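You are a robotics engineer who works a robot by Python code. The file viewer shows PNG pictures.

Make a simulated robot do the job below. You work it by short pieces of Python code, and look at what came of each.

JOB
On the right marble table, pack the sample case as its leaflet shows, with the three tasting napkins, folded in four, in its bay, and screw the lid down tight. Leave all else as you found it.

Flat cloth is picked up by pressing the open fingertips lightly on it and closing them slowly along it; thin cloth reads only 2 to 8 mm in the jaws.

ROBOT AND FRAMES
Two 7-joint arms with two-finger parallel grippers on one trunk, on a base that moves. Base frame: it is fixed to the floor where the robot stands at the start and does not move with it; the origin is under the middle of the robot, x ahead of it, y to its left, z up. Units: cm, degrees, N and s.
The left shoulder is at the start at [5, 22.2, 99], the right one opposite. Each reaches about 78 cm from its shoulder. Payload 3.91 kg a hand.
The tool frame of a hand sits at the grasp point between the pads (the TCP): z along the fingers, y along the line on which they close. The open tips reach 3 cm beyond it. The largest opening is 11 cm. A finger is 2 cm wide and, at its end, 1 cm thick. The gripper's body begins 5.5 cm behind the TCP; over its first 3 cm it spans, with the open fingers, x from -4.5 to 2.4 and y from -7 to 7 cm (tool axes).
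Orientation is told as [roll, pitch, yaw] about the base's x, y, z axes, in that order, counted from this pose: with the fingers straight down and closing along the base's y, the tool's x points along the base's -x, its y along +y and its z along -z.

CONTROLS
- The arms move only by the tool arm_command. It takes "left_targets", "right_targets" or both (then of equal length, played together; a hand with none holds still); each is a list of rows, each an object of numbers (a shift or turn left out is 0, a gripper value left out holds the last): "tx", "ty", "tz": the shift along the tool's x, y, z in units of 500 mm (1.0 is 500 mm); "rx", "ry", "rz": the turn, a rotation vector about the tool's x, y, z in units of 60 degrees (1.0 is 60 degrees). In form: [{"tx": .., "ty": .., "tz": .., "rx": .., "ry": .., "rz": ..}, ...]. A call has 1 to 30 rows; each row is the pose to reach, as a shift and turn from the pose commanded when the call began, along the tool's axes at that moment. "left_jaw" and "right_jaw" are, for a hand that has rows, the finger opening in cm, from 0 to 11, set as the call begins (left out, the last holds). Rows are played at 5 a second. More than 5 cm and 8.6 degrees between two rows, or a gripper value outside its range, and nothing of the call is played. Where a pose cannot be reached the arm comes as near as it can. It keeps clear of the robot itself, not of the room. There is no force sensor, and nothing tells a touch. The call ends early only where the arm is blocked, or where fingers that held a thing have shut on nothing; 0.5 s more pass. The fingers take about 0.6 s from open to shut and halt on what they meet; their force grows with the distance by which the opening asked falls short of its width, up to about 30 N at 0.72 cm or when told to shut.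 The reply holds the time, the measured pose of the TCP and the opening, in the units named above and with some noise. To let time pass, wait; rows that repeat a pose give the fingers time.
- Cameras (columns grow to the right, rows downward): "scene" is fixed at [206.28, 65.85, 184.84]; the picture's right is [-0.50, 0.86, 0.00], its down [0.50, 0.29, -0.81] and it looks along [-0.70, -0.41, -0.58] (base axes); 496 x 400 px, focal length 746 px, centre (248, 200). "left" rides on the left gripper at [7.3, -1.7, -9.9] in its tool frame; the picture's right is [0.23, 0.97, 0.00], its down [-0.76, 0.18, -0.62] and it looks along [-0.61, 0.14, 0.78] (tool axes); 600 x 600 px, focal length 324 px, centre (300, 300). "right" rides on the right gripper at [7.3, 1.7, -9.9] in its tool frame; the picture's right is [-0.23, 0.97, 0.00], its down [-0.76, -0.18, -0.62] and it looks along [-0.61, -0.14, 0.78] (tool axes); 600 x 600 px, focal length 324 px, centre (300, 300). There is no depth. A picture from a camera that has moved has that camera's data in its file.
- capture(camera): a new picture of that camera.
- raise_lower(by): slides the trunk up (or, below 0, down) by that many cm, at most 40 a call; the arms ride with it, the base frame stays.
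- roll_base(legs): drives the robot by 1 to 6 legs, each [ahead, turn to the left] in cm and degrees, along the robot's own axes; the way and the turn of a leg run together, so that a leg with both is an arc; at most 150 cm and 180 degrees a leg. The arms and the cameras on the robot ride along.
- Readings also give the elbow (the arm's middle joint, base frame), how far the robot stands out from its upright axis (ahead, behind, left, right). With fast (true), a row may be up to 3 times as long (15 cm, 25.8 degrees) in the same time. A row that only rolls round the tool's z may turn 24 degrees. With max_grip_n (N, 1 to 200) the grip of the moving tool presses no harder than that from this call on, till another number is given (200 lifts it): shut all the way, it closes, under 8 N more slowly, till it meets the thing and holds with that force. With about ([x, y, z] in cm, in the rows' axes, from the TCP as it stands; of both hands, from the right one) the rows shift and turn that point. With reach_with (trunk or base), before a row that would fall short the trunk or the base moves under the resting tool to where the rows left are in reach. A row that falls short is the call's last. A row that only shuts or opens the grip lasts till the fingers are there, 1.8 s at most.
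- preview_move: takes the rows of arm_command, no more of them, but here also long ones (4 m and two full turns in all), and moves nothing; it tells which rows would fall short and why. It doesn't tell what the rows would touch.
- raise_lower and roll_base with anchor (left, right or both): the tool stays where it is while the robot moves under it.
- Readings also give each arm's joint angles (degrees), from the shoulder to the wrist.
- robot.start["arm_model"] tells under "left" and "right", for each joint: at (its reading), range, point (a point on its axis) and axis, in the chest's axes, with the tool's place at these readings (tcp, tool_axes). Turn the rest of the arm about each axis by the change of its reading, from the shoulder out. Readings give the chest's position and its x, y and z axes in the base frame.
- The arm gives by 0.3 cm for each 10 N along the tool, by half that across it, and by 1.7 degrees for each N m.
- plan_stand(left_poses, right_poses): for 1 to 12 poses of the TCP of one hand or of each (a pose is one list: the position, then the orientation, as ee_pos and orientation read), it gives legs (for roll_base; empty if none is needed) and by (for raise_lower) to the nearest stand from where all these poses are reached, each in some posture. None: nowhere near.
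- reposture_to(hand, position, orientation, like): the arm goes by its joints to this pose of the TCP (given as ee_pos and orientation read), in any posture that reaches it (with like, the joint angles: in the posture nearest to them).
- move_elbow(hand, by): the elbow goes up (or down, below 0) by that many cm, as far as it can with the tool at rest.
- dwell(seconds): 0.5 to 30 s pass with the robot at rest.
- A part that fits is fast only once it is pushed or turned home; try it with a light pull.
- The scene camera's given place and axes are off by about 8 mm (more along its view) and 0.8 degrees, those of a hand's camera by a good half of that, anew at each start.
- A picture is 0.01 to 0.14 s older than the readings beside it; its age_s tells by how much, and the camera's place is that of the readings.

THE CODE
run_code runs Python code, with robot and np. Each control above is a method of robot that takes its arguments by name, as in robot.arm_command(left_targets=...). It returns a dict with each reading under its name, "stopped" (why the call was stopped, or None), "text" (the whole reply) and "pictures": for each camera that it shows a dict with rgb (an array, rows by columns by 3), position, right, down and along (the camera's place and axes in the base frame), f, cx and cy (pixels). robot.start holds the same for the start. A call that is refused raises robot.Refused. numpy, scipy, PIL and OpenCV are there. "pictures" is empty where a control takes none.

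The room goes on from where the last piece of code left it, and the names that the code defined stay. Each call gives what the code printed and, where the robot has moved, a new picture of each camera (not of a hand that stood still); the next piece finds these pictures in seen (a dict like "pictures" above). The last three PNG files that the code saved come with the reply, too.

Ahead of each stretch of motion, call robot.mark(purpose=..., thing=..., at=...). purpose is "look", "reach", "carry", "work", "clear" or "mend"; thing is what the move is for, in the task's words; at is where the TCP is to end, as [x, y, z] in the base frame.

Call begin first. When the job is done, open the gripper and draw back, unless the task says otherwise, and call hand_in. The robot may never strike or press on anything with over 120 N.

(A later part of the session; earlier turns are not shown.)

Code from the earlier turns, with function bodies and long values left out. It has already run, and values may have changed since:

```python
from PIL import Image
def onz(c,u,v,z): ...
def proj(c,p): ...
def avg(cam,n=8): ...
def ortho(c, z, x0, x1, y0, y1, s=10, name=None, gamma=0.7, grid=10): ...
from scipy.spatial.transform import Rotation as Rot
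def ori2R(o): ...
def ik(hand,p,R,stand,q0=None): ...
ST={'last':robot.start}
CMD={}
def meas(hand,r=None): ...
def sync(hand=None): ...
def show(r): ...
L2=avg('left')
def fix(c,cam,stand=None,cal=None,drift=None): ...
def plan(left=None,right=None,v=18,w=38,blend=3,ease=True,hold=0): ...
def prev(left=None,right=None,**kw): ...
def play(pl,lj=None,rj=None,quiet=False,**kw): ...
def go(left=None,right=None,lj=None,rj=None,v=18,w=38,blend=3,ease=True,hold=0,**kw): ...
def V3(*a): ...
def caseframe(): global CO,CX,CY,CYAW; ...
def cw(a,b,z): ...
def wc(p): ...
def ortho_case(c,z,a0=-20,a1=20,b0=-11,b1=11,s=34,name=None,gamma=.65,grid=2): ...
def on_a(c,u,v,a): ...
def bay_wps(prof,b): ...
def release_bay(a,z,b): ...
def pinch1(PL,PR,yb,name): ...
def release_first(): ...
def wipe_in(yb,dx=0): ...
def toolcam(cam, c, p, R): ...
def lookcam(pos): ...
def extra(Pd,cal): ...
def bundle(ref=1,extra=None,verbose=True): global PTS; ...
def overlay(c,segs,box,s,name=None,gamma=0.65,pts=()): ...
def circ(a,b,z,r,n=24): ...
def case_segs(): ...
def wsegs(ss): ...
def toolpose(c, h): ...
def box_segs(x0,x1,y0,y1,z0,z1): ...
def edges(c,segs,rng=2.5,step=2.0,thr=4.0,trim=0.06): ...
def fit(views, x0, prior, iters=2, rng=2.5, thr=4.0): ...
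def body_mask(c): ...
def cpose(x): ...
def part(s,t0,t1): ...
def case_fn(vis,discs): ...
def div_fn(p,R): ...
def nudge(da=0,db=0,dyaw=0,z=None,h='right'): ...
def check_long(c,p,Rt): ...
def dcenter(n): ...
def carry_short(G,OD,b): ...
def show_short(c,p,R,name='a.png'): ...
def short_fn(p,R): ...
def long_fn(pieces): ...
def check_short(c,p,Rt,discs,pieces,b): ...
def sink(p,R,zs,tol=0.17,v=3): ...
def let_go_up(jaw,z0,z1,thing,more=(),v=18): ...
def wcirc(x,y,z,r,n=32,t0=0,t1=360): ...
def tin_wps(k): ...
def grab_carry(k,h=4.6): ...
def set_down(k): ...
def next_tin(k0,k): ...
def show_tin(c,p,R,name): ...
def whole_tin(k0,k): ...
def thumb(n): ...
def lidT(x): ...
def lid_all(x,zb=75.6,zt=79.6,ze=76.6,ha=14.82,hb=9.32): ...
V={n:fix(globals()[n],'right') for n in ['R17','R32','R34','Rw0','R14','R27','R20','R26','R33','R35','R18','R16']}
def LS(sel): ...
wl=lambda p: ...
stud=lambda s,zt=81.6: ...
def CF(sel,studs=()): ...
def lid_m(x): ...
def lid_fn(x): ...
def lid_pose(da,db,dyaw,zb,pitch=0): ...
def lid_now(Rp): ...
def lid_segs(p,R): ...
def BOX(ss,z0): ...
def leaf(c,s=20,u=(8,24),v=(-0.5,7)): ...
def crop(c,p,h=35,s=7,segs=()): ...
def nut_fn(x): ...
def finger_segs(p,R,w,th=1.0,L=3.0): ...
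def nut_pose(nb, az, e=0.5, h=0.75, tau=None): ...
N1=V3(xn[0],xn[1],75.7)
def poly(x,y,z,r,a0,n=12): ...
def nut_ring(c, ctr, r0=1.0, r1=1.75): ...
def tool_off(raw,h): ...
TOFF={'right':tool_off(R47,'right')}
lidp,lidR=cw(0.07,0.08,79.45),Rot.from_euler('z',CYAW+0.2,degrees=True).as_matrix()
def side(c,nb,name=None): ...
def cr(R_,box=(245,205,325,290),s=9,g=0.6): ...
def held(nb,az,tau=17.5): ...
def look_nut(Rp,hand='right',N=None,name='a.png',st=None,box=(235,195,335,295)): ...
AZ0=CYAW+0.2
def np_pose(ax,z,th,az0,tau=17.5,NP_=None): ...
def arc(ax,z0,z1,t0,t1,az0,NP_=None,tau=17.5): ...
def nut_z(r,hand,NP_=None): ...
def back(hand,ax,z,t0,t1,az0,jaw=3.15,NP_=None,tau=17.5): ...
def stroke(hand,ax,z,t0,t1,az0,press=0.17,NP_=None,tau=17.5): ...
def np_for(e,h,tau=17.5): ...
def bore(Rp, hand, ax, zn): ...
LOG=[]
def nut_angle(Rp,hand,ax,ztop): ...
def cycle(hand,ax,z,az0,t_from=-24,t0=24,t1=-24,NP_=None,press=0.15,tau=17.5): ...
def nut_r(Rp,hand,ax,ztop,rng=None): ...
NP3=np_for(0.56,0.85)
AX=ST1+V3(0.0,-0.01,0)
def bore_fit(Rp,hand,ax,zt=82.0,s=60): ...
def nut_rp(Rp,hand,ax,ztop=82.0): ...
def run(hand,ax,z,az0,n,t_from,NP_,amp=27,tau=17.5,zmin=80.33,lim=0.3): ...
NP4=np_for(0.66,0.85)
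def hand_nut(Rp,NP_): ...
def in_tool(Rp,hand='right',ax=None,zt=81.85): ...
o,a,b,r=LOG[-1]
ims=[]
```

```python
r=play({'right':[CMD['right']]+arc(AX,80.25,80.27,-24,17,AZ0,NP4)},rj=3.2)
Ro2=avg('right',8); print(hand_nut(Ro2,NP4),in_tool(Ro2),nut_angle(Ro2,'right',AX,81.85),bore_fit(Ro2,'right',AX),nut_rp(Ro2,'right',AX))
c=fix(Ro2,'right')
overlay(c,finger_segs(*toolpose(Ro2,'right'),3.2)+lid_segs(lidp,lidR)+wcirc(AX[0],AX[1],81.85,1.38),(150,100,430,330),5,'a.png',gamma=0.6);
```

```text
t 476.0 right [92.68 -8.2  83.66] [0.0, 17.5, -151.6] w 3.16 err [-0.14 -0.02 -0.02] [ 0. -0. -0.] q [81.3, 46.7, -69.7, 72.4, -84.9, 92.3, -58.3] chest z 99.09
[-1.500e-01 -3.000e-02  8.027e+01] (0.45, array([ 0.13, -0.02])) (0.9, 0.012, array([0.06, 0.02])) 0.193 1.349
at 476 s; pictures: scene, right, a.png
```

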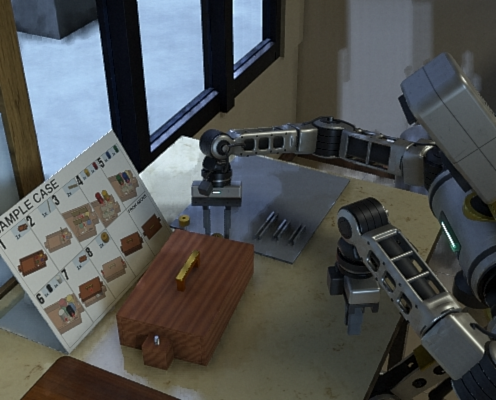

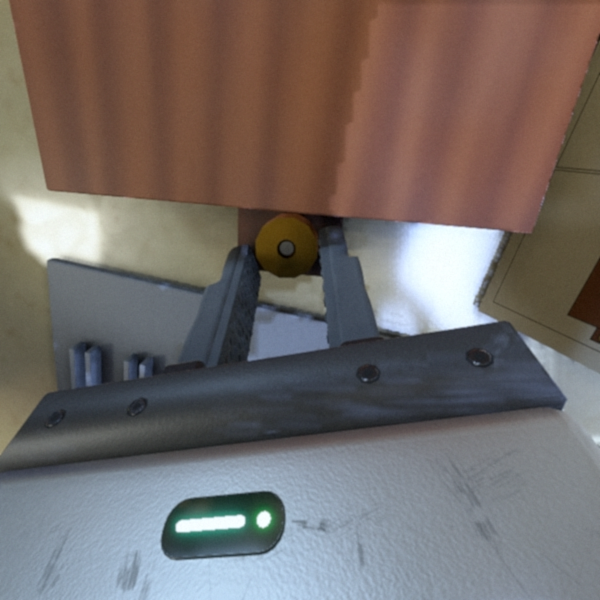

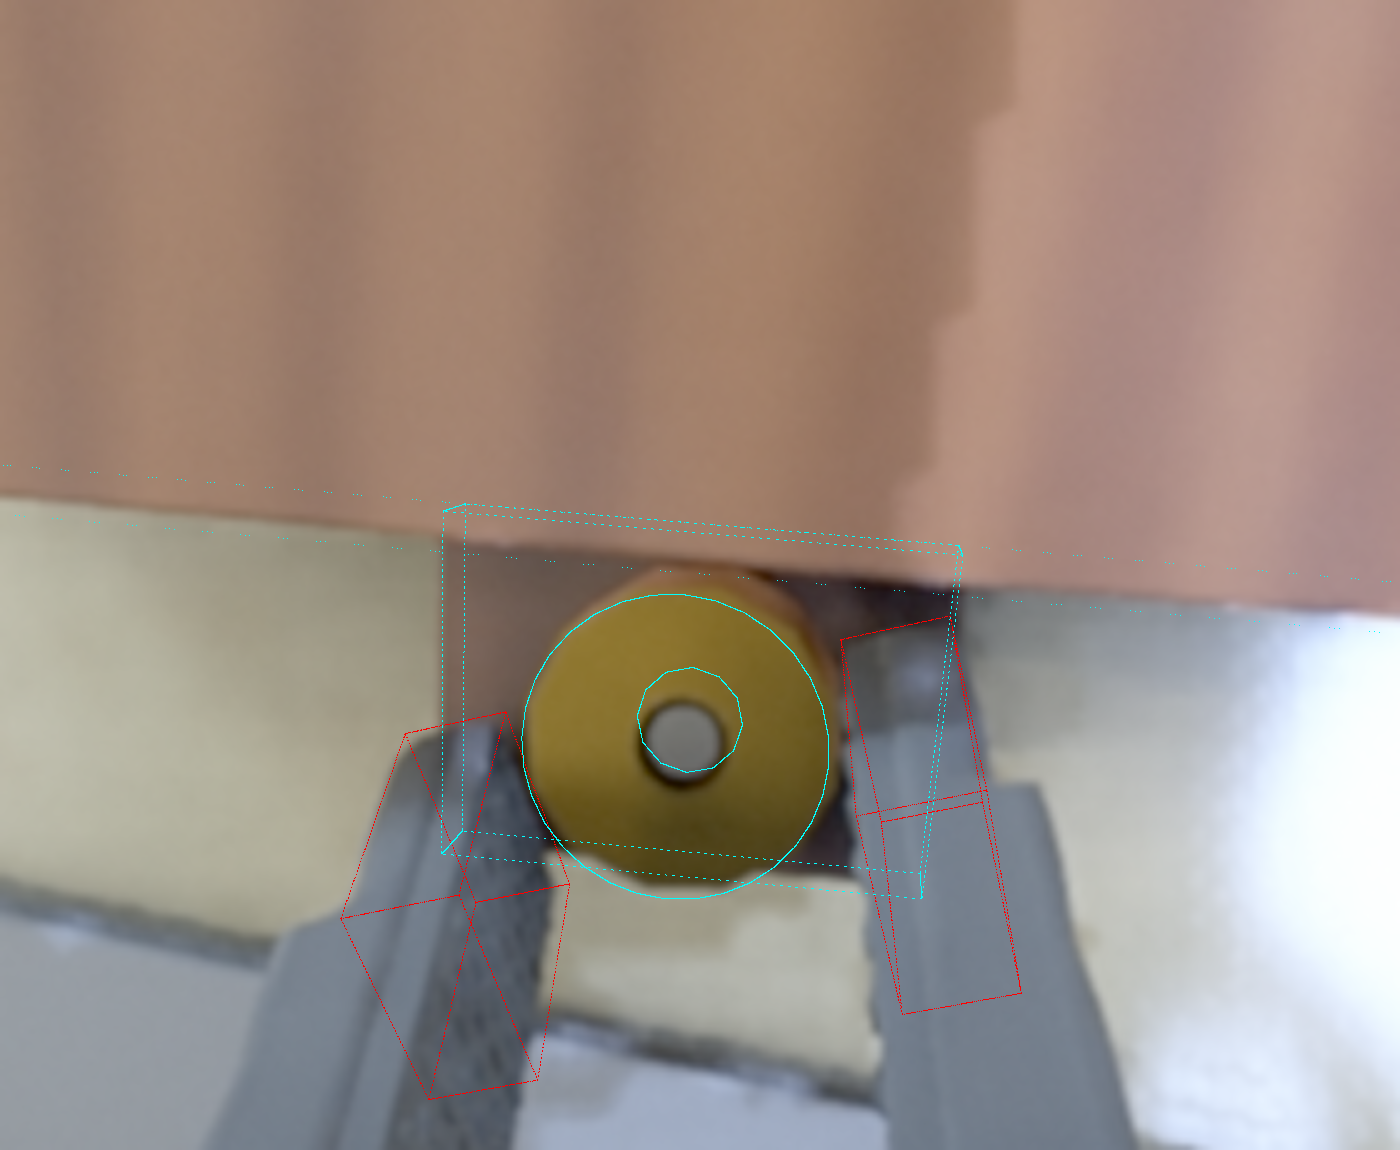

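```python
AX=AX+V3(0.11,-0.04,0)
CMD['right']=(CMD['right'][0]+[-0.15,-0.025,0],CMD['right'][1])
NP5=np_for(0.85,0.85)
r=play({'right':[np_pose(AX,80.27,17,AZ0,NP_=NP5)]*2},quiet=True)
def firm(hand,ax,z,ths,az0,NP_,tau=17.5,zt=81.85):
    r=play({hand:[CMD[hand]]},quiet=True,**{hand[0]+'j':0}); ims=[]
    for i,t in enumerate(ths):
        if i: r=play({hand:[np_pose(ax,z,ths[i-1]+(t-ths[i-1])*f,az0,tau,NP_) for f in (.35,.7,1)]},quiet=True)
        p=avg(hand,5); e=np.degrees(Rot.from_matrix(toolpose(p,hand)[1]@CMD[hand][1].T).as_rotvec()).round(2)
        print(t,'w',r[hand+'_grip_width'],(nut_z(r,hand,NP_)-[ax[0],ax[1],0]).round(2),'rot',e,'e',in_tool(p,hand,ax,zt),'angle',nut_angle(p,hand,ax,zt))
        ims.append(ortho(fix(p,hand),zt,ax[0]-2.2,ax[0]+2.2,ax[1]-2.2,ax[1]+2.2,90,None,0.6,1))
    Image.fromarray(np.hstack(ims)).save('a.png')
firm('right',AX,80.27,[17,5,-7,-19],AZ0,NP5)
```

```text
17 w 2.69 [2.000e-02 1.000e-02 8.027e+01] rot [ 0.04 -0.02 -0.17] e (0.85, array([0.03, 0.03])) angle (0.7, 0.009, array([-0.04, -0.03]))
5 w 2.62 [-3.000e-02 -1.000e-02  8.027e+01] rot [0.08 0.11 0.04] e (0.78, array([0.05, 0.05])) angle (0.2, 0.012, array([0.07, 0.01]))
-7 w 2.58 [ 4.000e-02 -1.000e-02  8.026e+01] rot [-0.26 -0.01  0.76] e (0.84, array([0.06, 0.03])) angle (3.4, 0.009, array([ 0.06, -0.05]))
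-19 w 2.69 [ 0.000e+00 -1.000e-02  8.024e+01] rot [-0.08 -0.39  0.56] e (0.82, array([ 0.04, -0.01])) angle (5.3, 0.007, array([-0.  , -0.05]))
at 480 s; pictures: scene, right, a.png
```

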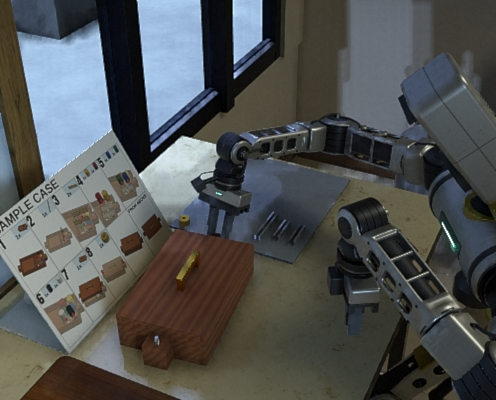

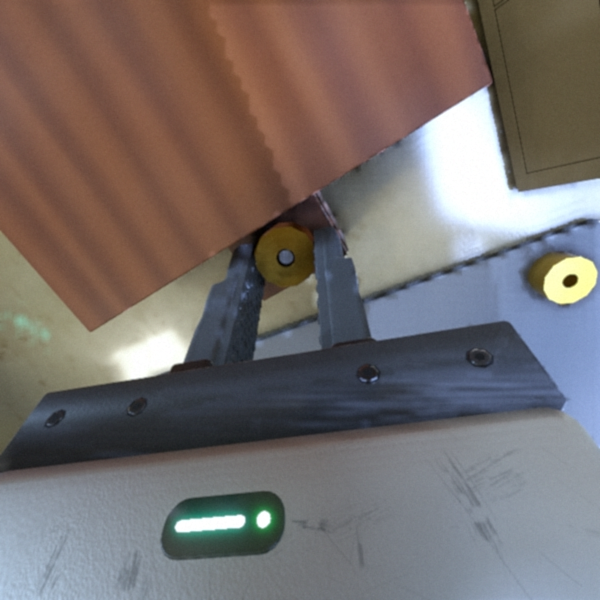

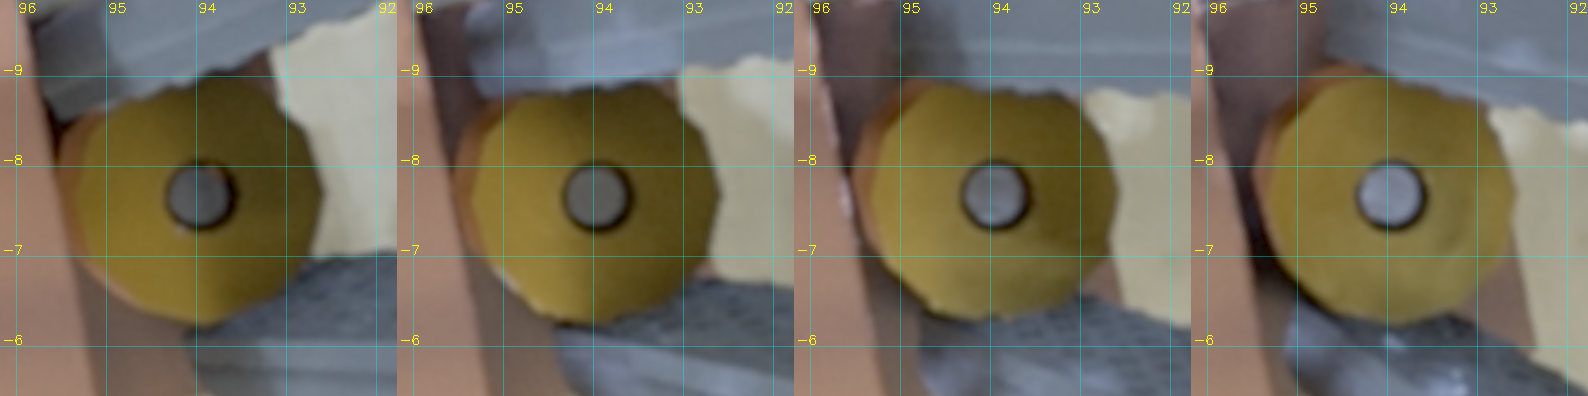

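```python
show(ST['last'])
Image.fromarray(np.vstack([np.hstack([thumb(n) for n in ['L0','L1','L2','R2']]),np.hstack([thumb(n) for n in ['L3','R3','S','S3']])])).save('a.png')
ql=np.array([93,25,-107,33,-73,69,-12.])
for hd in (-106,-109,-112,-115):
    s_=(84.48,51.76,hd,99)
    print(hd,[(az,ik('left',*nut_pose(N1,az,tau=17.5),s_,ql)) for az in (-105,-120)])
    print('   ',[ik('left',*nut_pose(cw(16.75,0.1,80.4),CYAW+180+az,tau=17.5),s_,ql) for az in (-28,28)])
```

```text
t 479.9 stopped None | base [84.72, 51.9, -55.3] chest [84.48, 51.76, 99.09] out [60.0, 29.0, 51.0, 51.0]
   left [120.83, 35.69, 100.01] [-0.1, 0.0, -55.2] w 1.29 q [123.6, 53.5, -88.8, 114.3, -59.2, 106.5, -114.2] el [133.4, 60.0, 109.8]
   right [92.96, -7.53, 83.64] [0.1, 17.9, 173.1] w 2.69 q [79.8, 51.8, -69.9, 85.8, -92.4, 84.2, -16.0] el [62.0, 6.2, 96.2]
-106 [(-105, (array([  92.,   11., -110.,   25.,  -76.,   67.,   14.]), 0.0)), (-120, (array([  91.,   12., -106.,   21.,  -73.,   68.,   -6.]), 0.0))]
    [(array([ 103.,   79., -101.,   61.,  -72.,   98., -107.]), 0.0), (array([102.,  93., -96.,  83., -79.,  83., -45.]), 0.0)]
-109 [(-105, (array([  94.,   20., -111.,   36.,  -77.,   65.,   20.]), 0.0)), (-120, (array([  93.,   21., -108.,   34.,  -74.,   66.,    1.]), 0.0))]
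    [(array([ 103.,   84.,  -99.,   63.,  -74.,  100., -107.]), 0.0), (array([101.,  98., -94.,  85., -80.,  84., -45.]), 0.0)]
-112 [(-105, (array([  96.,   27., -112.,   44.,  -79.,   64.,   24.]), 0.0)), (-120, (array([  95.,   28., -109.,   42.,  -76.,   64.,    5.]), 0.0))]
    [(array([ 103.,   89.,  -97.,   65.,  -76.,  101., -107.]), 0.0), (array([100., 103., -92.,  86., -80.,  85., -46.]), 0.0)]
-115 [(-105, (array([  98.,   33., -113.,   50.,  -81.,   64.,   27.]), 0.0)), (-120, (array([  96.,   35., -110.,   49.,  -77.,   64.,    8.]), 0.0))]
    [(array([ 102.,   94.,  -95.,   66.,  -77.,  102., -107.]), 0.0), (array([ 98., 108., -90.,  87., -80.,  86., -47.]), 0.0)]
at 480 s; pictures: a.png
```

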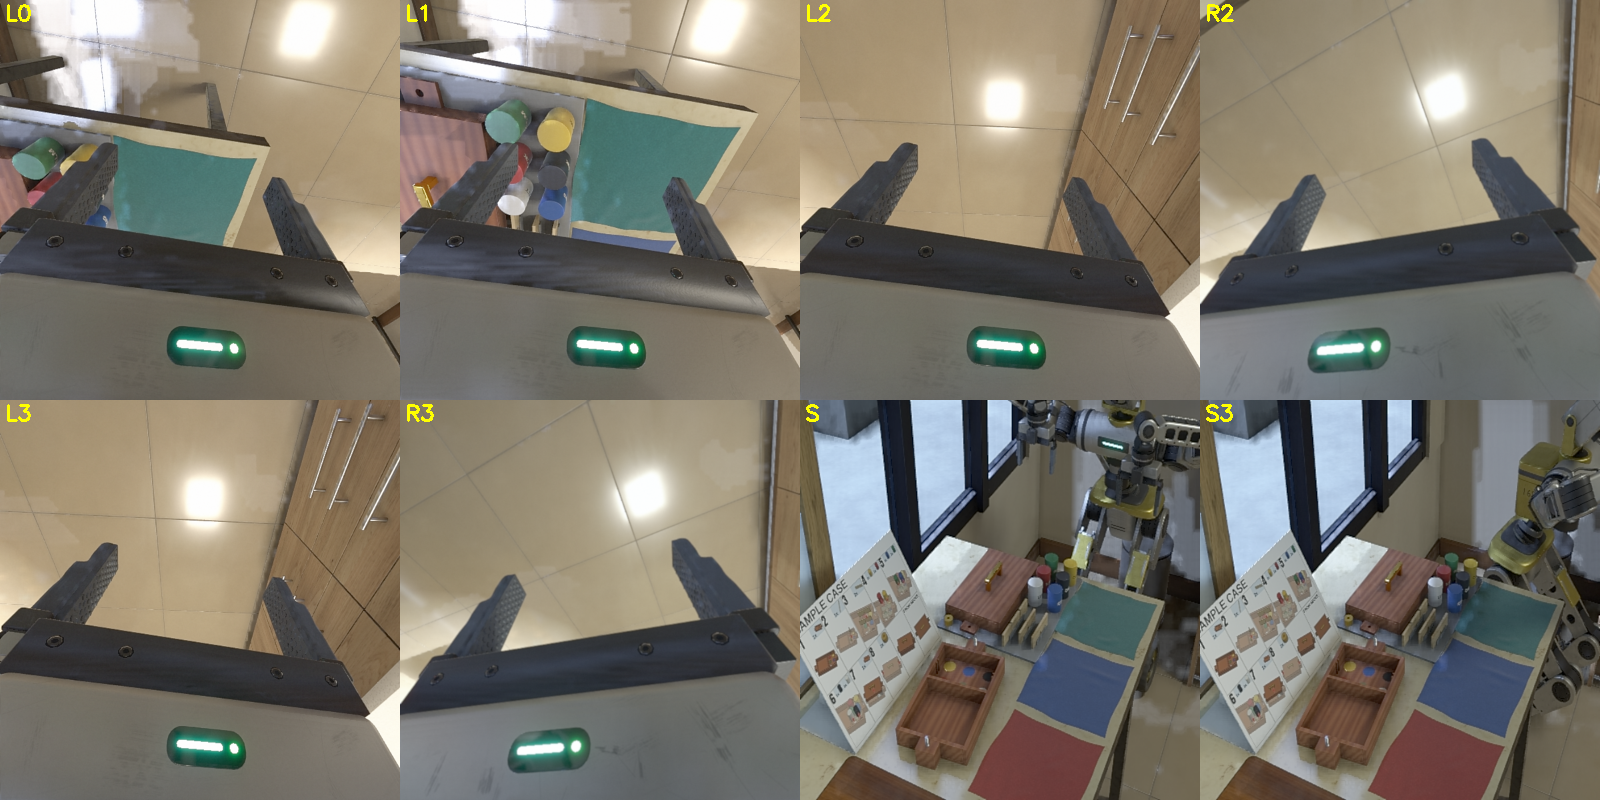

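```python
cc=fix(L2,'left',stand=0); print('cabinet foot',onz(cc,367,375,0).round(0),onz(cc,462,5,0).round(0))
p,R=CMD['right']; pk=V3(84,5,96)
robot.mark(purpose='clear',thing='brass nut',at=[float(x) for x in pk])
pl=plan(right=[(p-3.5*R[:,2],R),(pk,ori2R([0,8,-180]))],v=20,blend=1.5); pl['right']=[CMD['right']]+pl['right']
r=play(pl,rj=3.3)
S54=avg('scene',8)
robot.mark(purpose='reach',thing='second brass nut',at=[float(x) for x in nut_pose(N1,-110)[0]])
r=robot.roll_base(legs=[[0,-54]]); show(r); sync()
```

```text
cabinet foot [-31. 189.   0.] [-21.  45.   0.]
t 482.3 right [83.9   5.   95.92] [0.1, 8.3, 179.8] w 3.3 err [-0.1   0.   -0.08] [-0.1 -0.3 -0.2] q [95.0, 64.1, -63.9, 112.3, -74.8, 108.9, -2.7] chest z 98.98
t 485.2 stopped None | base [84.47, 52.01, -109.1] chest [84.49, 51.75, 98.98] out [45.0, 29.0, 51.0, 55.0]
   left [92.94, 12.93, 99.99] [-0.1, 0.0, -109.0] w 1.29 q [123.5, 53.3, -88.6, 114.1, -59.1, 106.7, -114.1] el [120.0, 17.1, 109.7]
   right [46.4, 24.5, 95.99] [0.1, 8.3, 126.0] w 3.3 q [95.0, 63.9, -63.9, 112.0, -74.9, 109.0, -2.7] el [32.6, 49.0, 101.1]
at 485 s; pictures: scene, right, left
```

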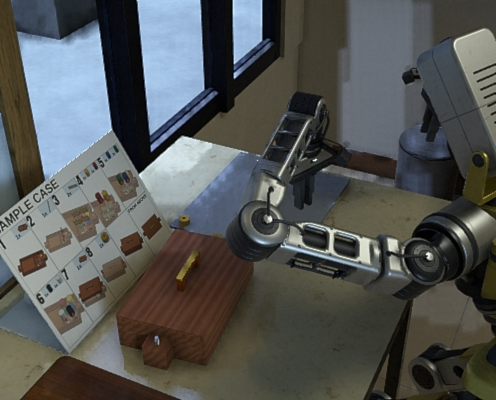

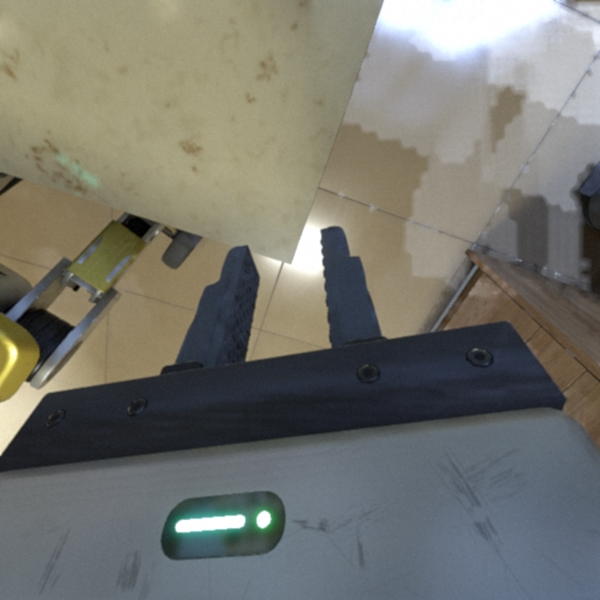

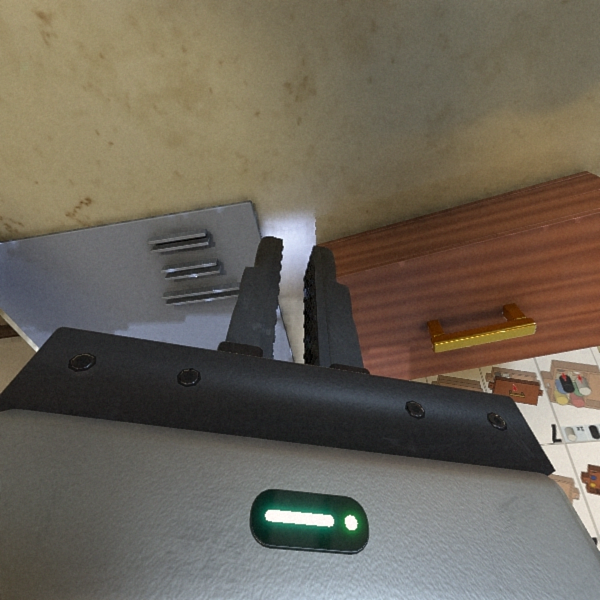

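```python
pic=avg('left',6); cL=fix(pic,'left')
for P_ in (LOG[-1][2],LOG[-3][2]):
    c=fix(P_,'right'); x=fit([(c,lambda x:wcirc(x[0],x[1],77.3,x[2],16))],[N1[0],N1[1],0.42],np.array([.3,.3,.05]),rng=3); print(nut_angle(P_,'right',V3(x[0],x[1],0),77.3))
ims=[ortho(fix(LOG[-1][2],'right'),77.3,N1[0]-2.2,N1[0]+2.2,N1[1]-2.2,N1[1]+2.2,150,None,1.0,1),ortho(V['R33'],77.3,N1[0]-2.2,N1[0]+2.2,N1[1]-2.2,N1[1]+2.2,150,None,1.0,1)]
Image.fromarray(np.hstack(ims)).save('a.png')
overlay(cL,lid_segs(lidp,lidR),(280,140,600,400),3.5,'b.png')
AZ1=-105
def npose(nb,az,NP_,tau=17.5):
    R=ori2R([0,tau,az-180]); return np.array(nb,float)-R@NP_,R
NPL=np_for(0.6,0.88)
ph,Rh=npose(N1+[0,0,2.8],AZ1,NPL)
WL=[(V3(90.5,2,97.5),ori2R([0,5,-45])),(V3(88.2,-9,93),ori2R([0,12,25])),(ph+[0.3,2.5,5.5],Rh),(ph,Rh)]
prev(left=WL,v=20,w=40);
```

```text
n 16 median |e| px 0.04 x [ 86.624 -21.755   0.415]
(1.7, 0.01, array([0., 0.]))
n 11 median |e| px 0.02 x [ 86.578 -21.714   0.419]
(4.4, 0.01, array([-0., -0.]))
27 rows: left hand would fall short: row 24, 25, 26, 27 (row 24: joint 4 at its end (1 is at the shoulder); short by 1.1 cm and 226.0 degrees; another posture of the arm reaches the last pose; with reach_with the robot looks for a place from which the rows are in reach)
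at 485 s; pictures: scene, a.png, b.png
```

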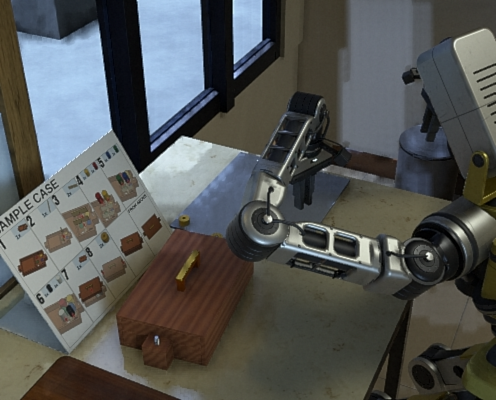

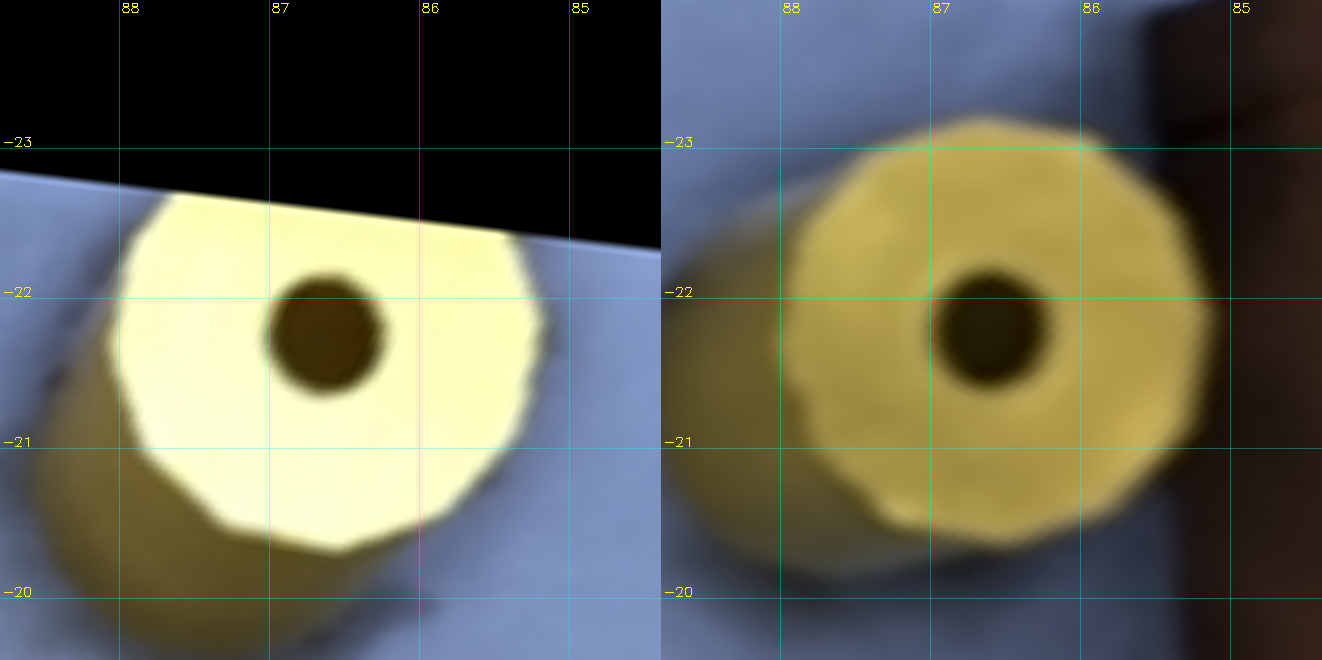

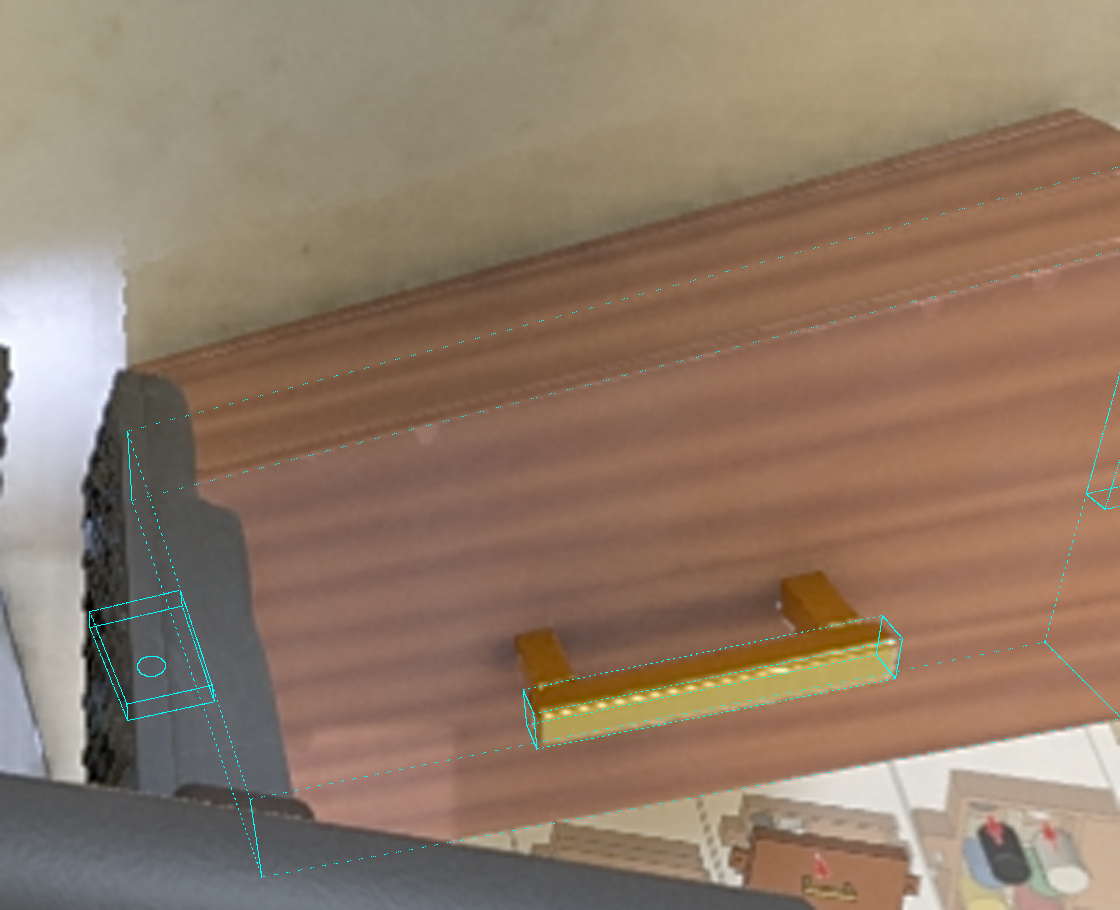

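```python
def rows(h,poses):
    p0,R0=CMD[h]; out=[]; last=np.zeros(3)
    for p,R in poses:
        t=R0.T@(np.array(p)-p0)/50; v=Rot.from_matrix(R0.T@R).as_rotvec(); n=np.linalg.norm(v)
        if n>1e-6:
            v2=v*(1-2*np.pi/n)
            if np.linalg.norm(v2-last)<np.linalg.norm(v-last): v=v2
        last=v; v=np.degrees(v)/60
        out.append(dict(tx=float(t[0]),ty=float(t[1]),tz=float(t[2]),rx=float(v[0]),ry=float(v[1]),rz=float(v[2])))
    return out
AZ1=-101.4; N1=V3(86.6,-21.76,75.7)
ph,Rh=npose(N1+[0,0,2.8],AZ1,NPL)
WL=[(V3(90.5,2,97.5),ori2R([0,5,-45])),(V3(88.0,-9,93),ori2R([0,13,25])),(ph+[0.3,2.5,5.5],Rh),(ph,Rh)]
o=prev(left=WL,v=20,w=40)
```

```text
28 rows: every row is in reach
at 485 s; pictures: scene
```

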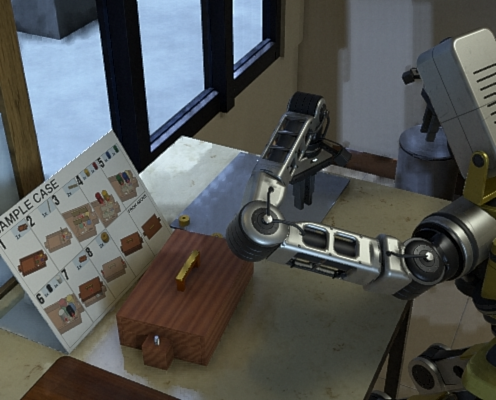

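```python
robot.mark(purpose='reach',thing='second brass nut',at=[float(x) for x in npose(N1,AZ1,NPL)[0]])
r=go(left=WL,lj=4.0,v=20,w=40)
L60=avg('left',8); c60=fix(L60,'left')
TOFF['left']=tool_off(L60,'left'); print(TOFF)
xh=fit([(c60,lambda x:wcirc(x[0],x[1],77.3,x[2],16))],[N1[0],N1[1],0.42],np.array([.3,.3,.05]),rng=5,iters=3)
overlay(c60,nut_fn([xh[0],xh[1],77.3,1.38,0.42])+finger_segs(*toolpose(L60,'left'),r['left_grip_width']),(200,150,430,350),5,'a.png');
```

```text
t 491.1 left [ 86.81 -20.45  81.95] [-0.1, 17.5, 78.4] w 3.98 err [-0.04  0.08  0.01] [-0.  -0.1 -0.2] q [98.0, 19.5, -113.3, 36.5, -76.0, 68.0, 23.7] chest z 99.05
{'right': array([ 0.06911133,  0.09441753, -0.00541012]), 'left': array([ 0.03063918, -0.01587796, -0.00369982])}
n 16 median |e| px 0.05 x [ 86.541 -21.889   0.433]
at 491 s; pictures: scene, left, a.png
```

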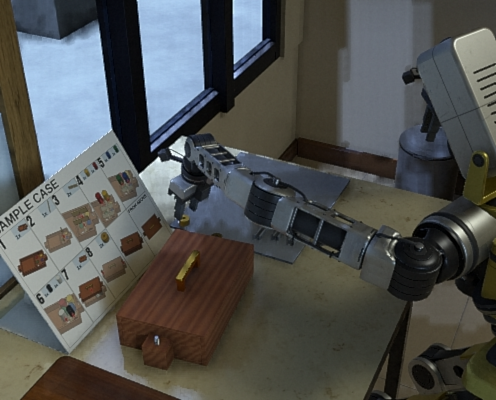

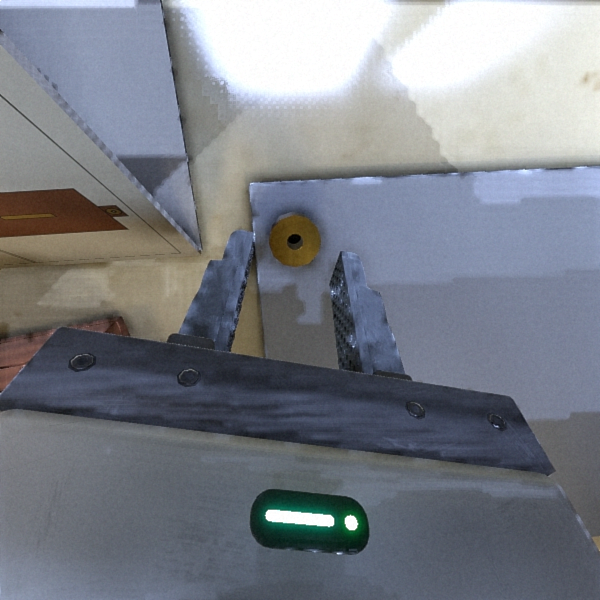

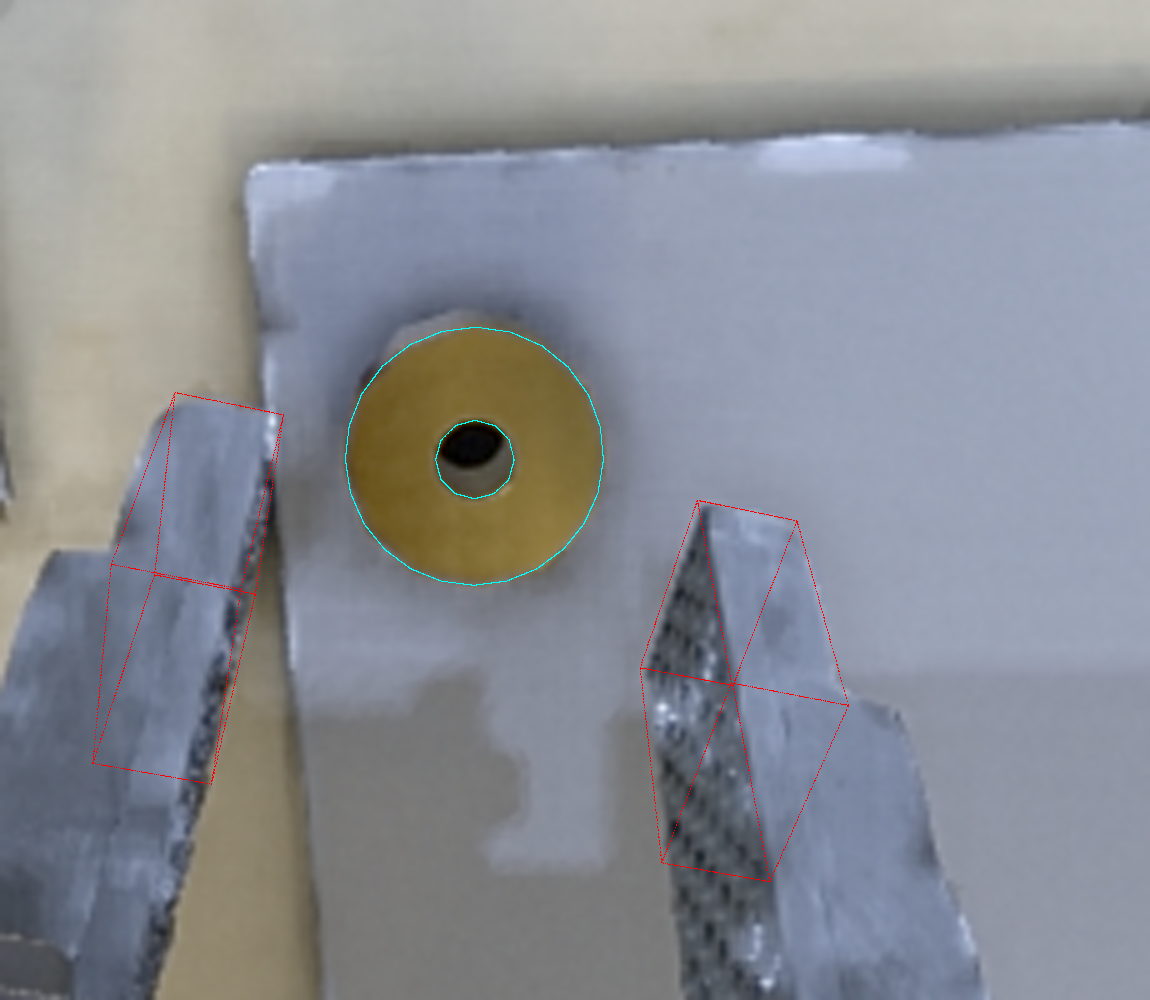

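```python
N1=V3(xh[0],xh[1],75.7)
CMD['left']=(CMD['left'][0]+[-0.03,0.06,0],CMD['left'][1])
pg,Rg_=npose(N1,AZ1,NPL)
r=play({'left':[(pg+[0,0,1.5],Rg_),(pg+[0,0,0.4],Rg_),(pg,Rg_)]},lj=3.6)
r=play({'left':[(pg,Rg_)]},lj=0,max_grip_n=10)
L61=avg('left',8); c61=fix(L61,'left')
xh=fit([(c61,lambda x:wcirc(x[0],x[1],77.3,x[2],16))],[N1[0],N1[1],0.42],np.array([.3,.3,.05]),rng=3)
pT,RT=toolpose(L61,'left'); NUTL={'p':RT.T@(V3(xh[0],xh[1],75.7)-pT)}; print(NUTL,NPL,tool_off(L61,'left'),nut_rp(L61,'left',N1,77.3))
assert 2.5<r['left_grip_width']<2.85
NPH=NUTL['p']+[0.03,-0.03,0]
ST2=cw(16.78,0.11,0); AZ2S=CYAW+0.2+180; TH=25
u2=V3(np.cos(np.radians(AZ2S+TH)),np.sin(np.radians(AZ2S+TH)),0)
robot.mark(purpose='carry',thing='second brass nut onto the stud',at=[float(x) for x in npose(ST2+[0,0,80.7],AZ2S+TH,NPH)[0]])
W2=[(pg+[0.3,2.5,7],Rg_),npose(V3(95,-6,90),-112,NPH),npose(V3(118,0,89.5),-130,NPH),npose(ST2-3.6*u2+[0,0,87.5],AZ2S+TH,NPH),npose(ST2-2.6*u2+[0,0,82.9],AZ2S+TH,NPH)]
o=prev(left=W2,v=22,blend=2.5)
assert 'every row' in o['text']
r=go(left=W2,v=22,blend=2.5)
L62=avg('left',10); c62=fix(L62,'left')
pT,RT=toolpose(L62,'left'); nb=pT+RT@NUTL['p']
lidp2=cw(0.18,0.08,79.45)
overlay(c62,nut_fn([nb[0],nb[1],nb[2]+1.6,1.38,0.43])+[s+((255,0,0),) for s in wcirc(nb[0],nb[1],nb[2],0.43)]+lid_segs(lidp2,lidR)+wcirc(ST2[0],ST2[1],81.7,0.33),(190,100,430,340),5,'a.png');
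```

```text
t 492.1 left [ 86.76 -20.69  79.12] [-0.1, 17.5, 78.4] w 3.57 err [-0.03 -0.03 -0.02] [-0.  -0.1 -0.2] q [94.8, 18.5, -113.2, 34.4, -76.3, 65.6, 23.0] chest z 99.05
t 493.3 left [ 86.76 -20.7   79.11] [-0.2, 17.5, 78.4] w 2.69 err [-0.03 -0.04 -0.03] [-0.  -0.2 -0.1] q [94.8, 18.5, -113.2, 34.4, -76.3, 65.5, 23.0] chest z 99.04
n 16 median |e| px 0.07 x [ 86.553 -21.88    0.438]
{'p': array([0.08733871, 0.00493181, 3.62457585])} [0.16314873 0.         3.65884744] [ 0.03280197 -0.02425679 -0.01241187] 1.3716
17 rows: every row is in reach
t 497.2 left [129.59   1.24  86.32] [-0.1, 17.5, 36.4] w 2.69 err [ 0.06 -0.03 -0.  ] [-0.1 -0.1 -0. ] q [136.6, 101.2, -115.6, 82.4, -87.3, 97.9, -49.8] chest z 98.96
at 497 s; pictures: scene, left, a.png
```

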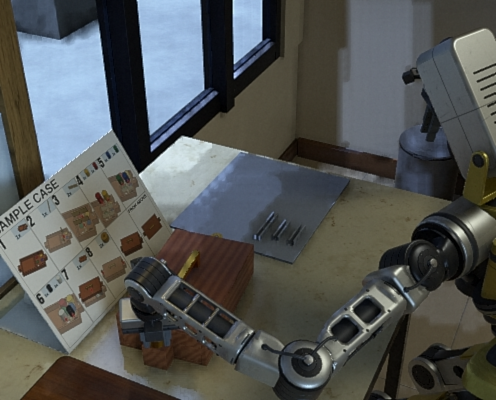

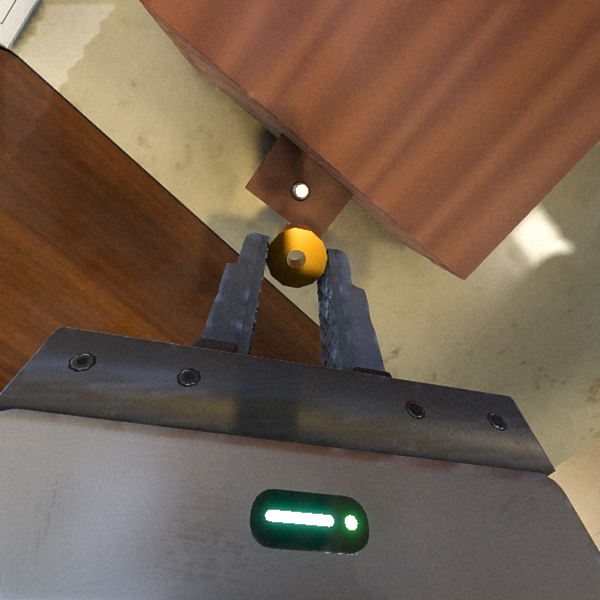

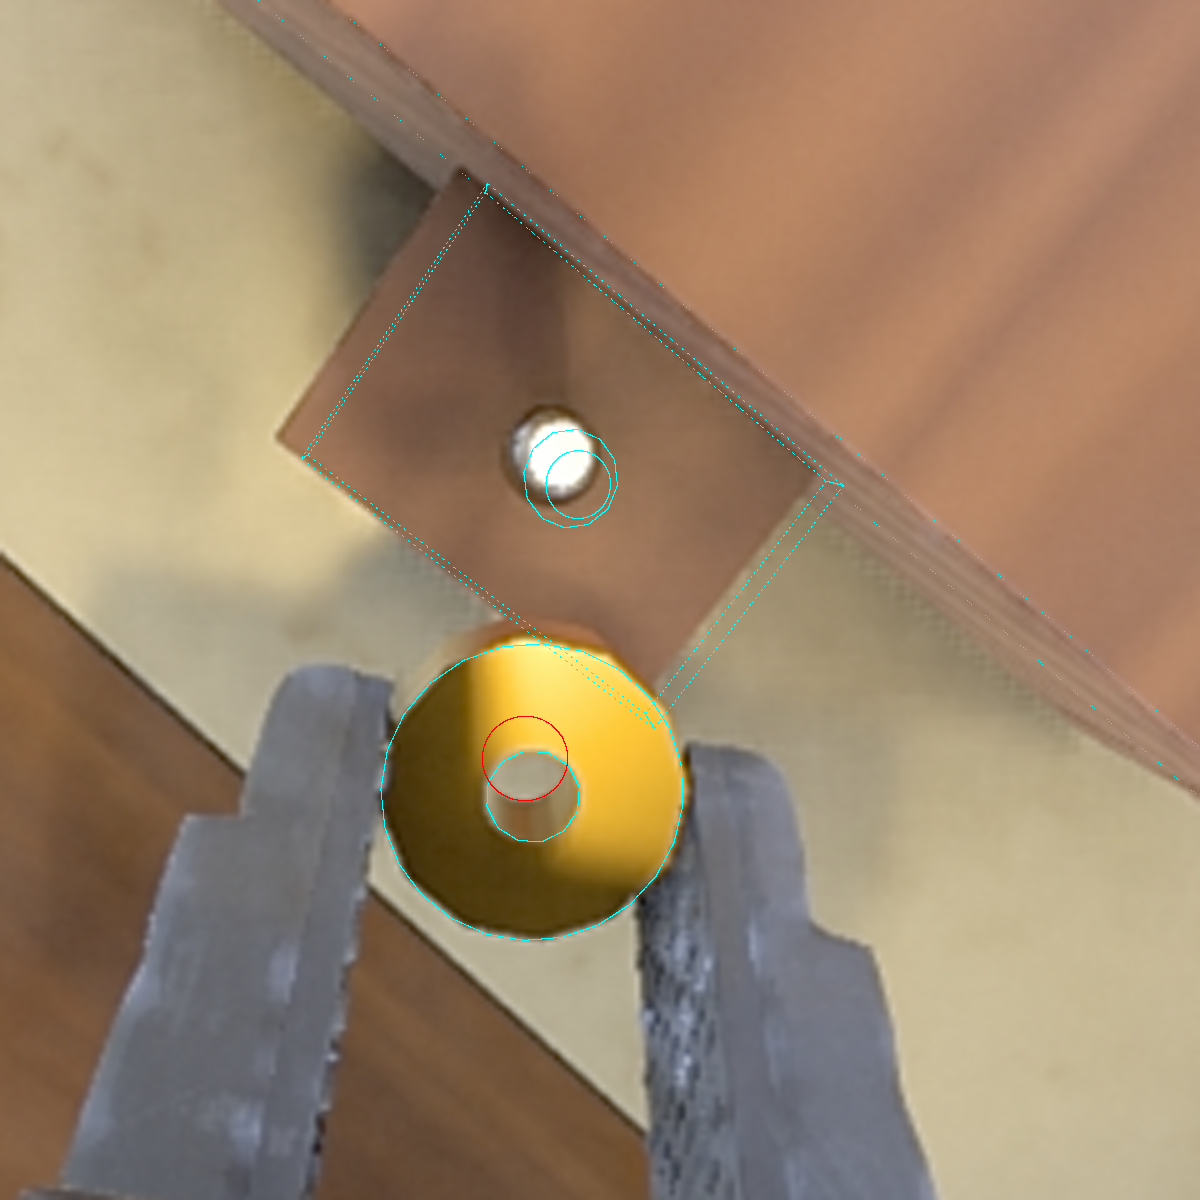

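```python
g0=onz(c62,190+557/5,100+455/5,81.68)
xs_=fit([(c62,lambda x:wcirc(x[0],x[1],81.68,x[2],16))],[g0[0],g0[1],0.35],np.array([.3,.3,.1]),rng=2); print(wc(V3(xs_[0],xs_[1],81.7)))
g=c62['rgb'].min(2)[178:204,288:315]; m=np.clip(g-200,0,None); Y,X=np.mgrid[178:204,288:315]; ce=onz(c62,(X*m).sum()/m.sum()+.5,(Y*m).sum()/m.sum()+.5,81.68); print(ce,wc(ce))
ss=[((14.82,-9.35,3.88),(14.82,9.35,3.88)),((14.82,9.35,3.88),(7,9.35,3.88)),((15,-2.46,.85),(18.2,-2.46,.85)),((15,2.46,.85),(17.6,2.46,.85)),((18.2,-2.46,.85),(18.2,-.3,.85))]
xw=fit([(c62,BOX(ss,79.45))],[0.18,-0.05,-0.4],np.array([.3,.3,1.]),rng=5,iters=3)
ST2=V3((xs_[0]+ce[0])/2,(xs_[1]+ce[1])/2,0); AZ2S=CYAW+xw[2]+180
print('wall distance',(wc(ST2)[0]-(14.82+xw[0])).round(2))
CMD['left']=(CMD['left'][0]+[0.04,-0.02,0],CMD['left'][1])
r=go(left=[npose(ST2-0.4*u2+[0,0,82.6],AZ2S+TH,NPH),npose(ST2+[0,0,82.05],AZ2S+TH,NPH)],v=6,blend=0.3)
L63=avg('left',10); look_nut(L63,'left',NUTL,st=ST2,box=(247,205,347,305));
```

```text
n 16 median |e| px 0.05 x [126.443  -1.351   0.316]
[16.67 -0.22 81.7 ]
[126.45945388  -1.35572562  81.68      ] [16.68 -0.22 81.68]
n 380 median |e| px 0.17 x [ 0.184 -0.19  -0.15 ]
wall distance 1.68
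t 498.6 left [127.33  -0.66  85.5 ] [-0.1, 17.4, 35.9] w 2.69 err [-0.08 -0.03  0.03] [-0.  -0.1 -0.2] q [134.2, 97.4, -118.8, 82.4, -84.2, 92.5, -47.5] chest z 98.96
nut underside - stud [-8.000e-02 -2.000e-02  8.207e+01]
at 499 s; pictures: scene, left, a.png
```

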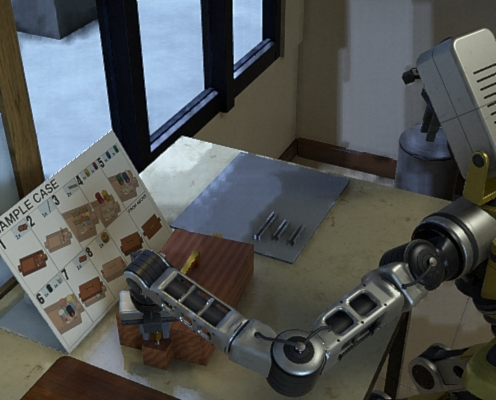

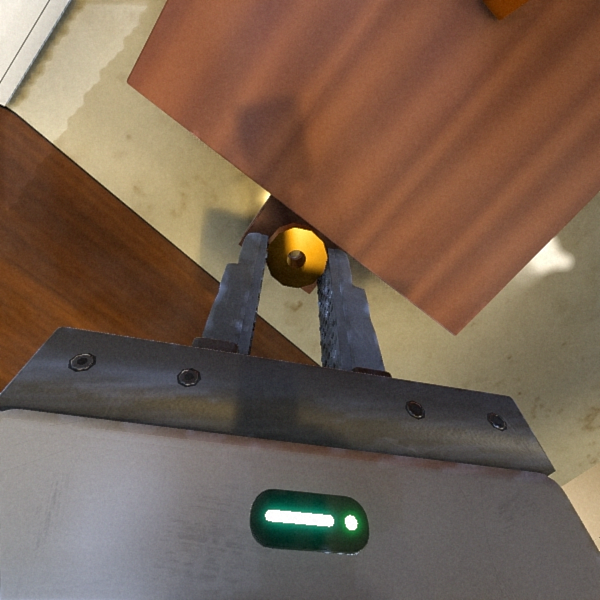

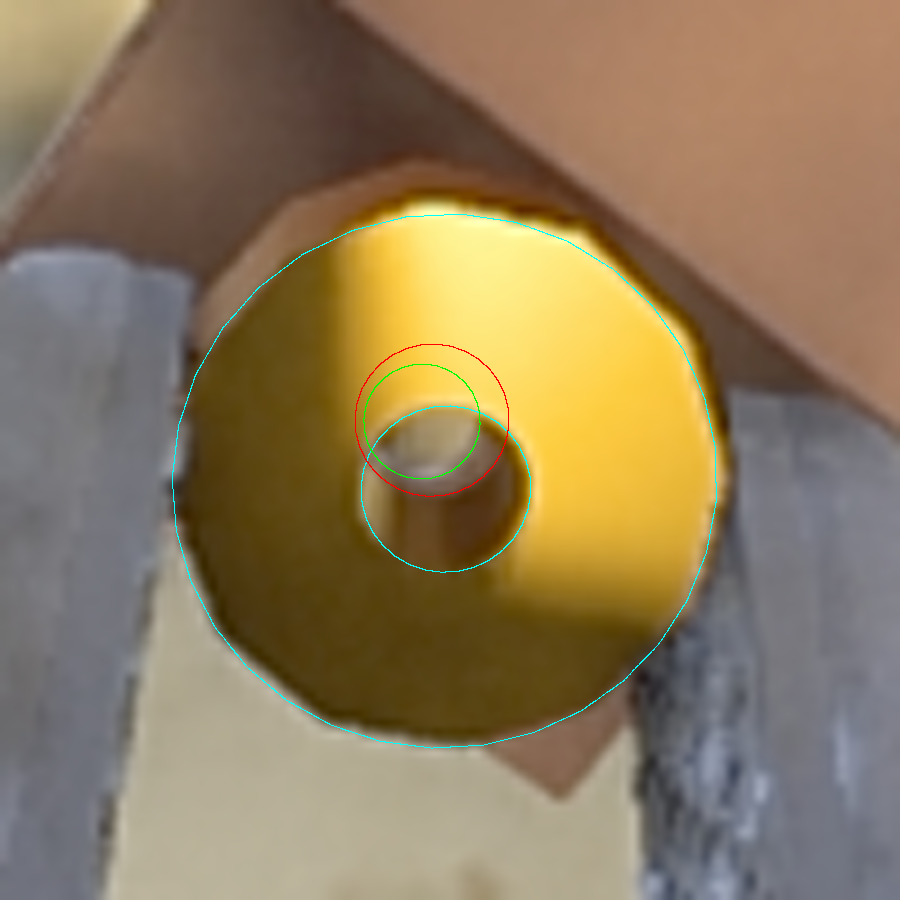

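```python
C2=ST2+V3(0.04,0.01,0)
for zs in ((81.9,81.7,81.5,81.35),(81.1,80.85,80.7,80.55)):
    r=play({'left':[npose(C2+[0,0,z],AZ2S+TH-1,NPH) for z in zs]})
    if r['left_ee_pos'][2]-CMD['left'][0][2]>0.13: break
L64=avg('left',10); look_nut(L64,'left',NUTL,st=ST2,box=(247,205,347,305));
```

```text
t 499.5 left [127.38  -0.67  84.9 ] [-0.2, 17.4, 35.0] w 2.69 err [-0.08 -0.04  0.13] [-0.1 -0.2 -0. ] q [133.5, 97.5, -119.3, 82.2, -83.9, 91.5, -48.8] chest z 98.96
t 500.8 left [127.37  -0.65  84.12] [-0.2, 17.4, 35.0] w 2.58 err [-0.09 -0.02  0.15] [-0.1 -0.2 -0. ] q [132.7, 97.8, -119.9, 82.4, -83.8, 90.2, -49.1] chest z 98.96
nut underside - stud [-6.00e-02 -1.00e-02  8.07e+01]
at 501 s; pictures: scene, left, a.png
```

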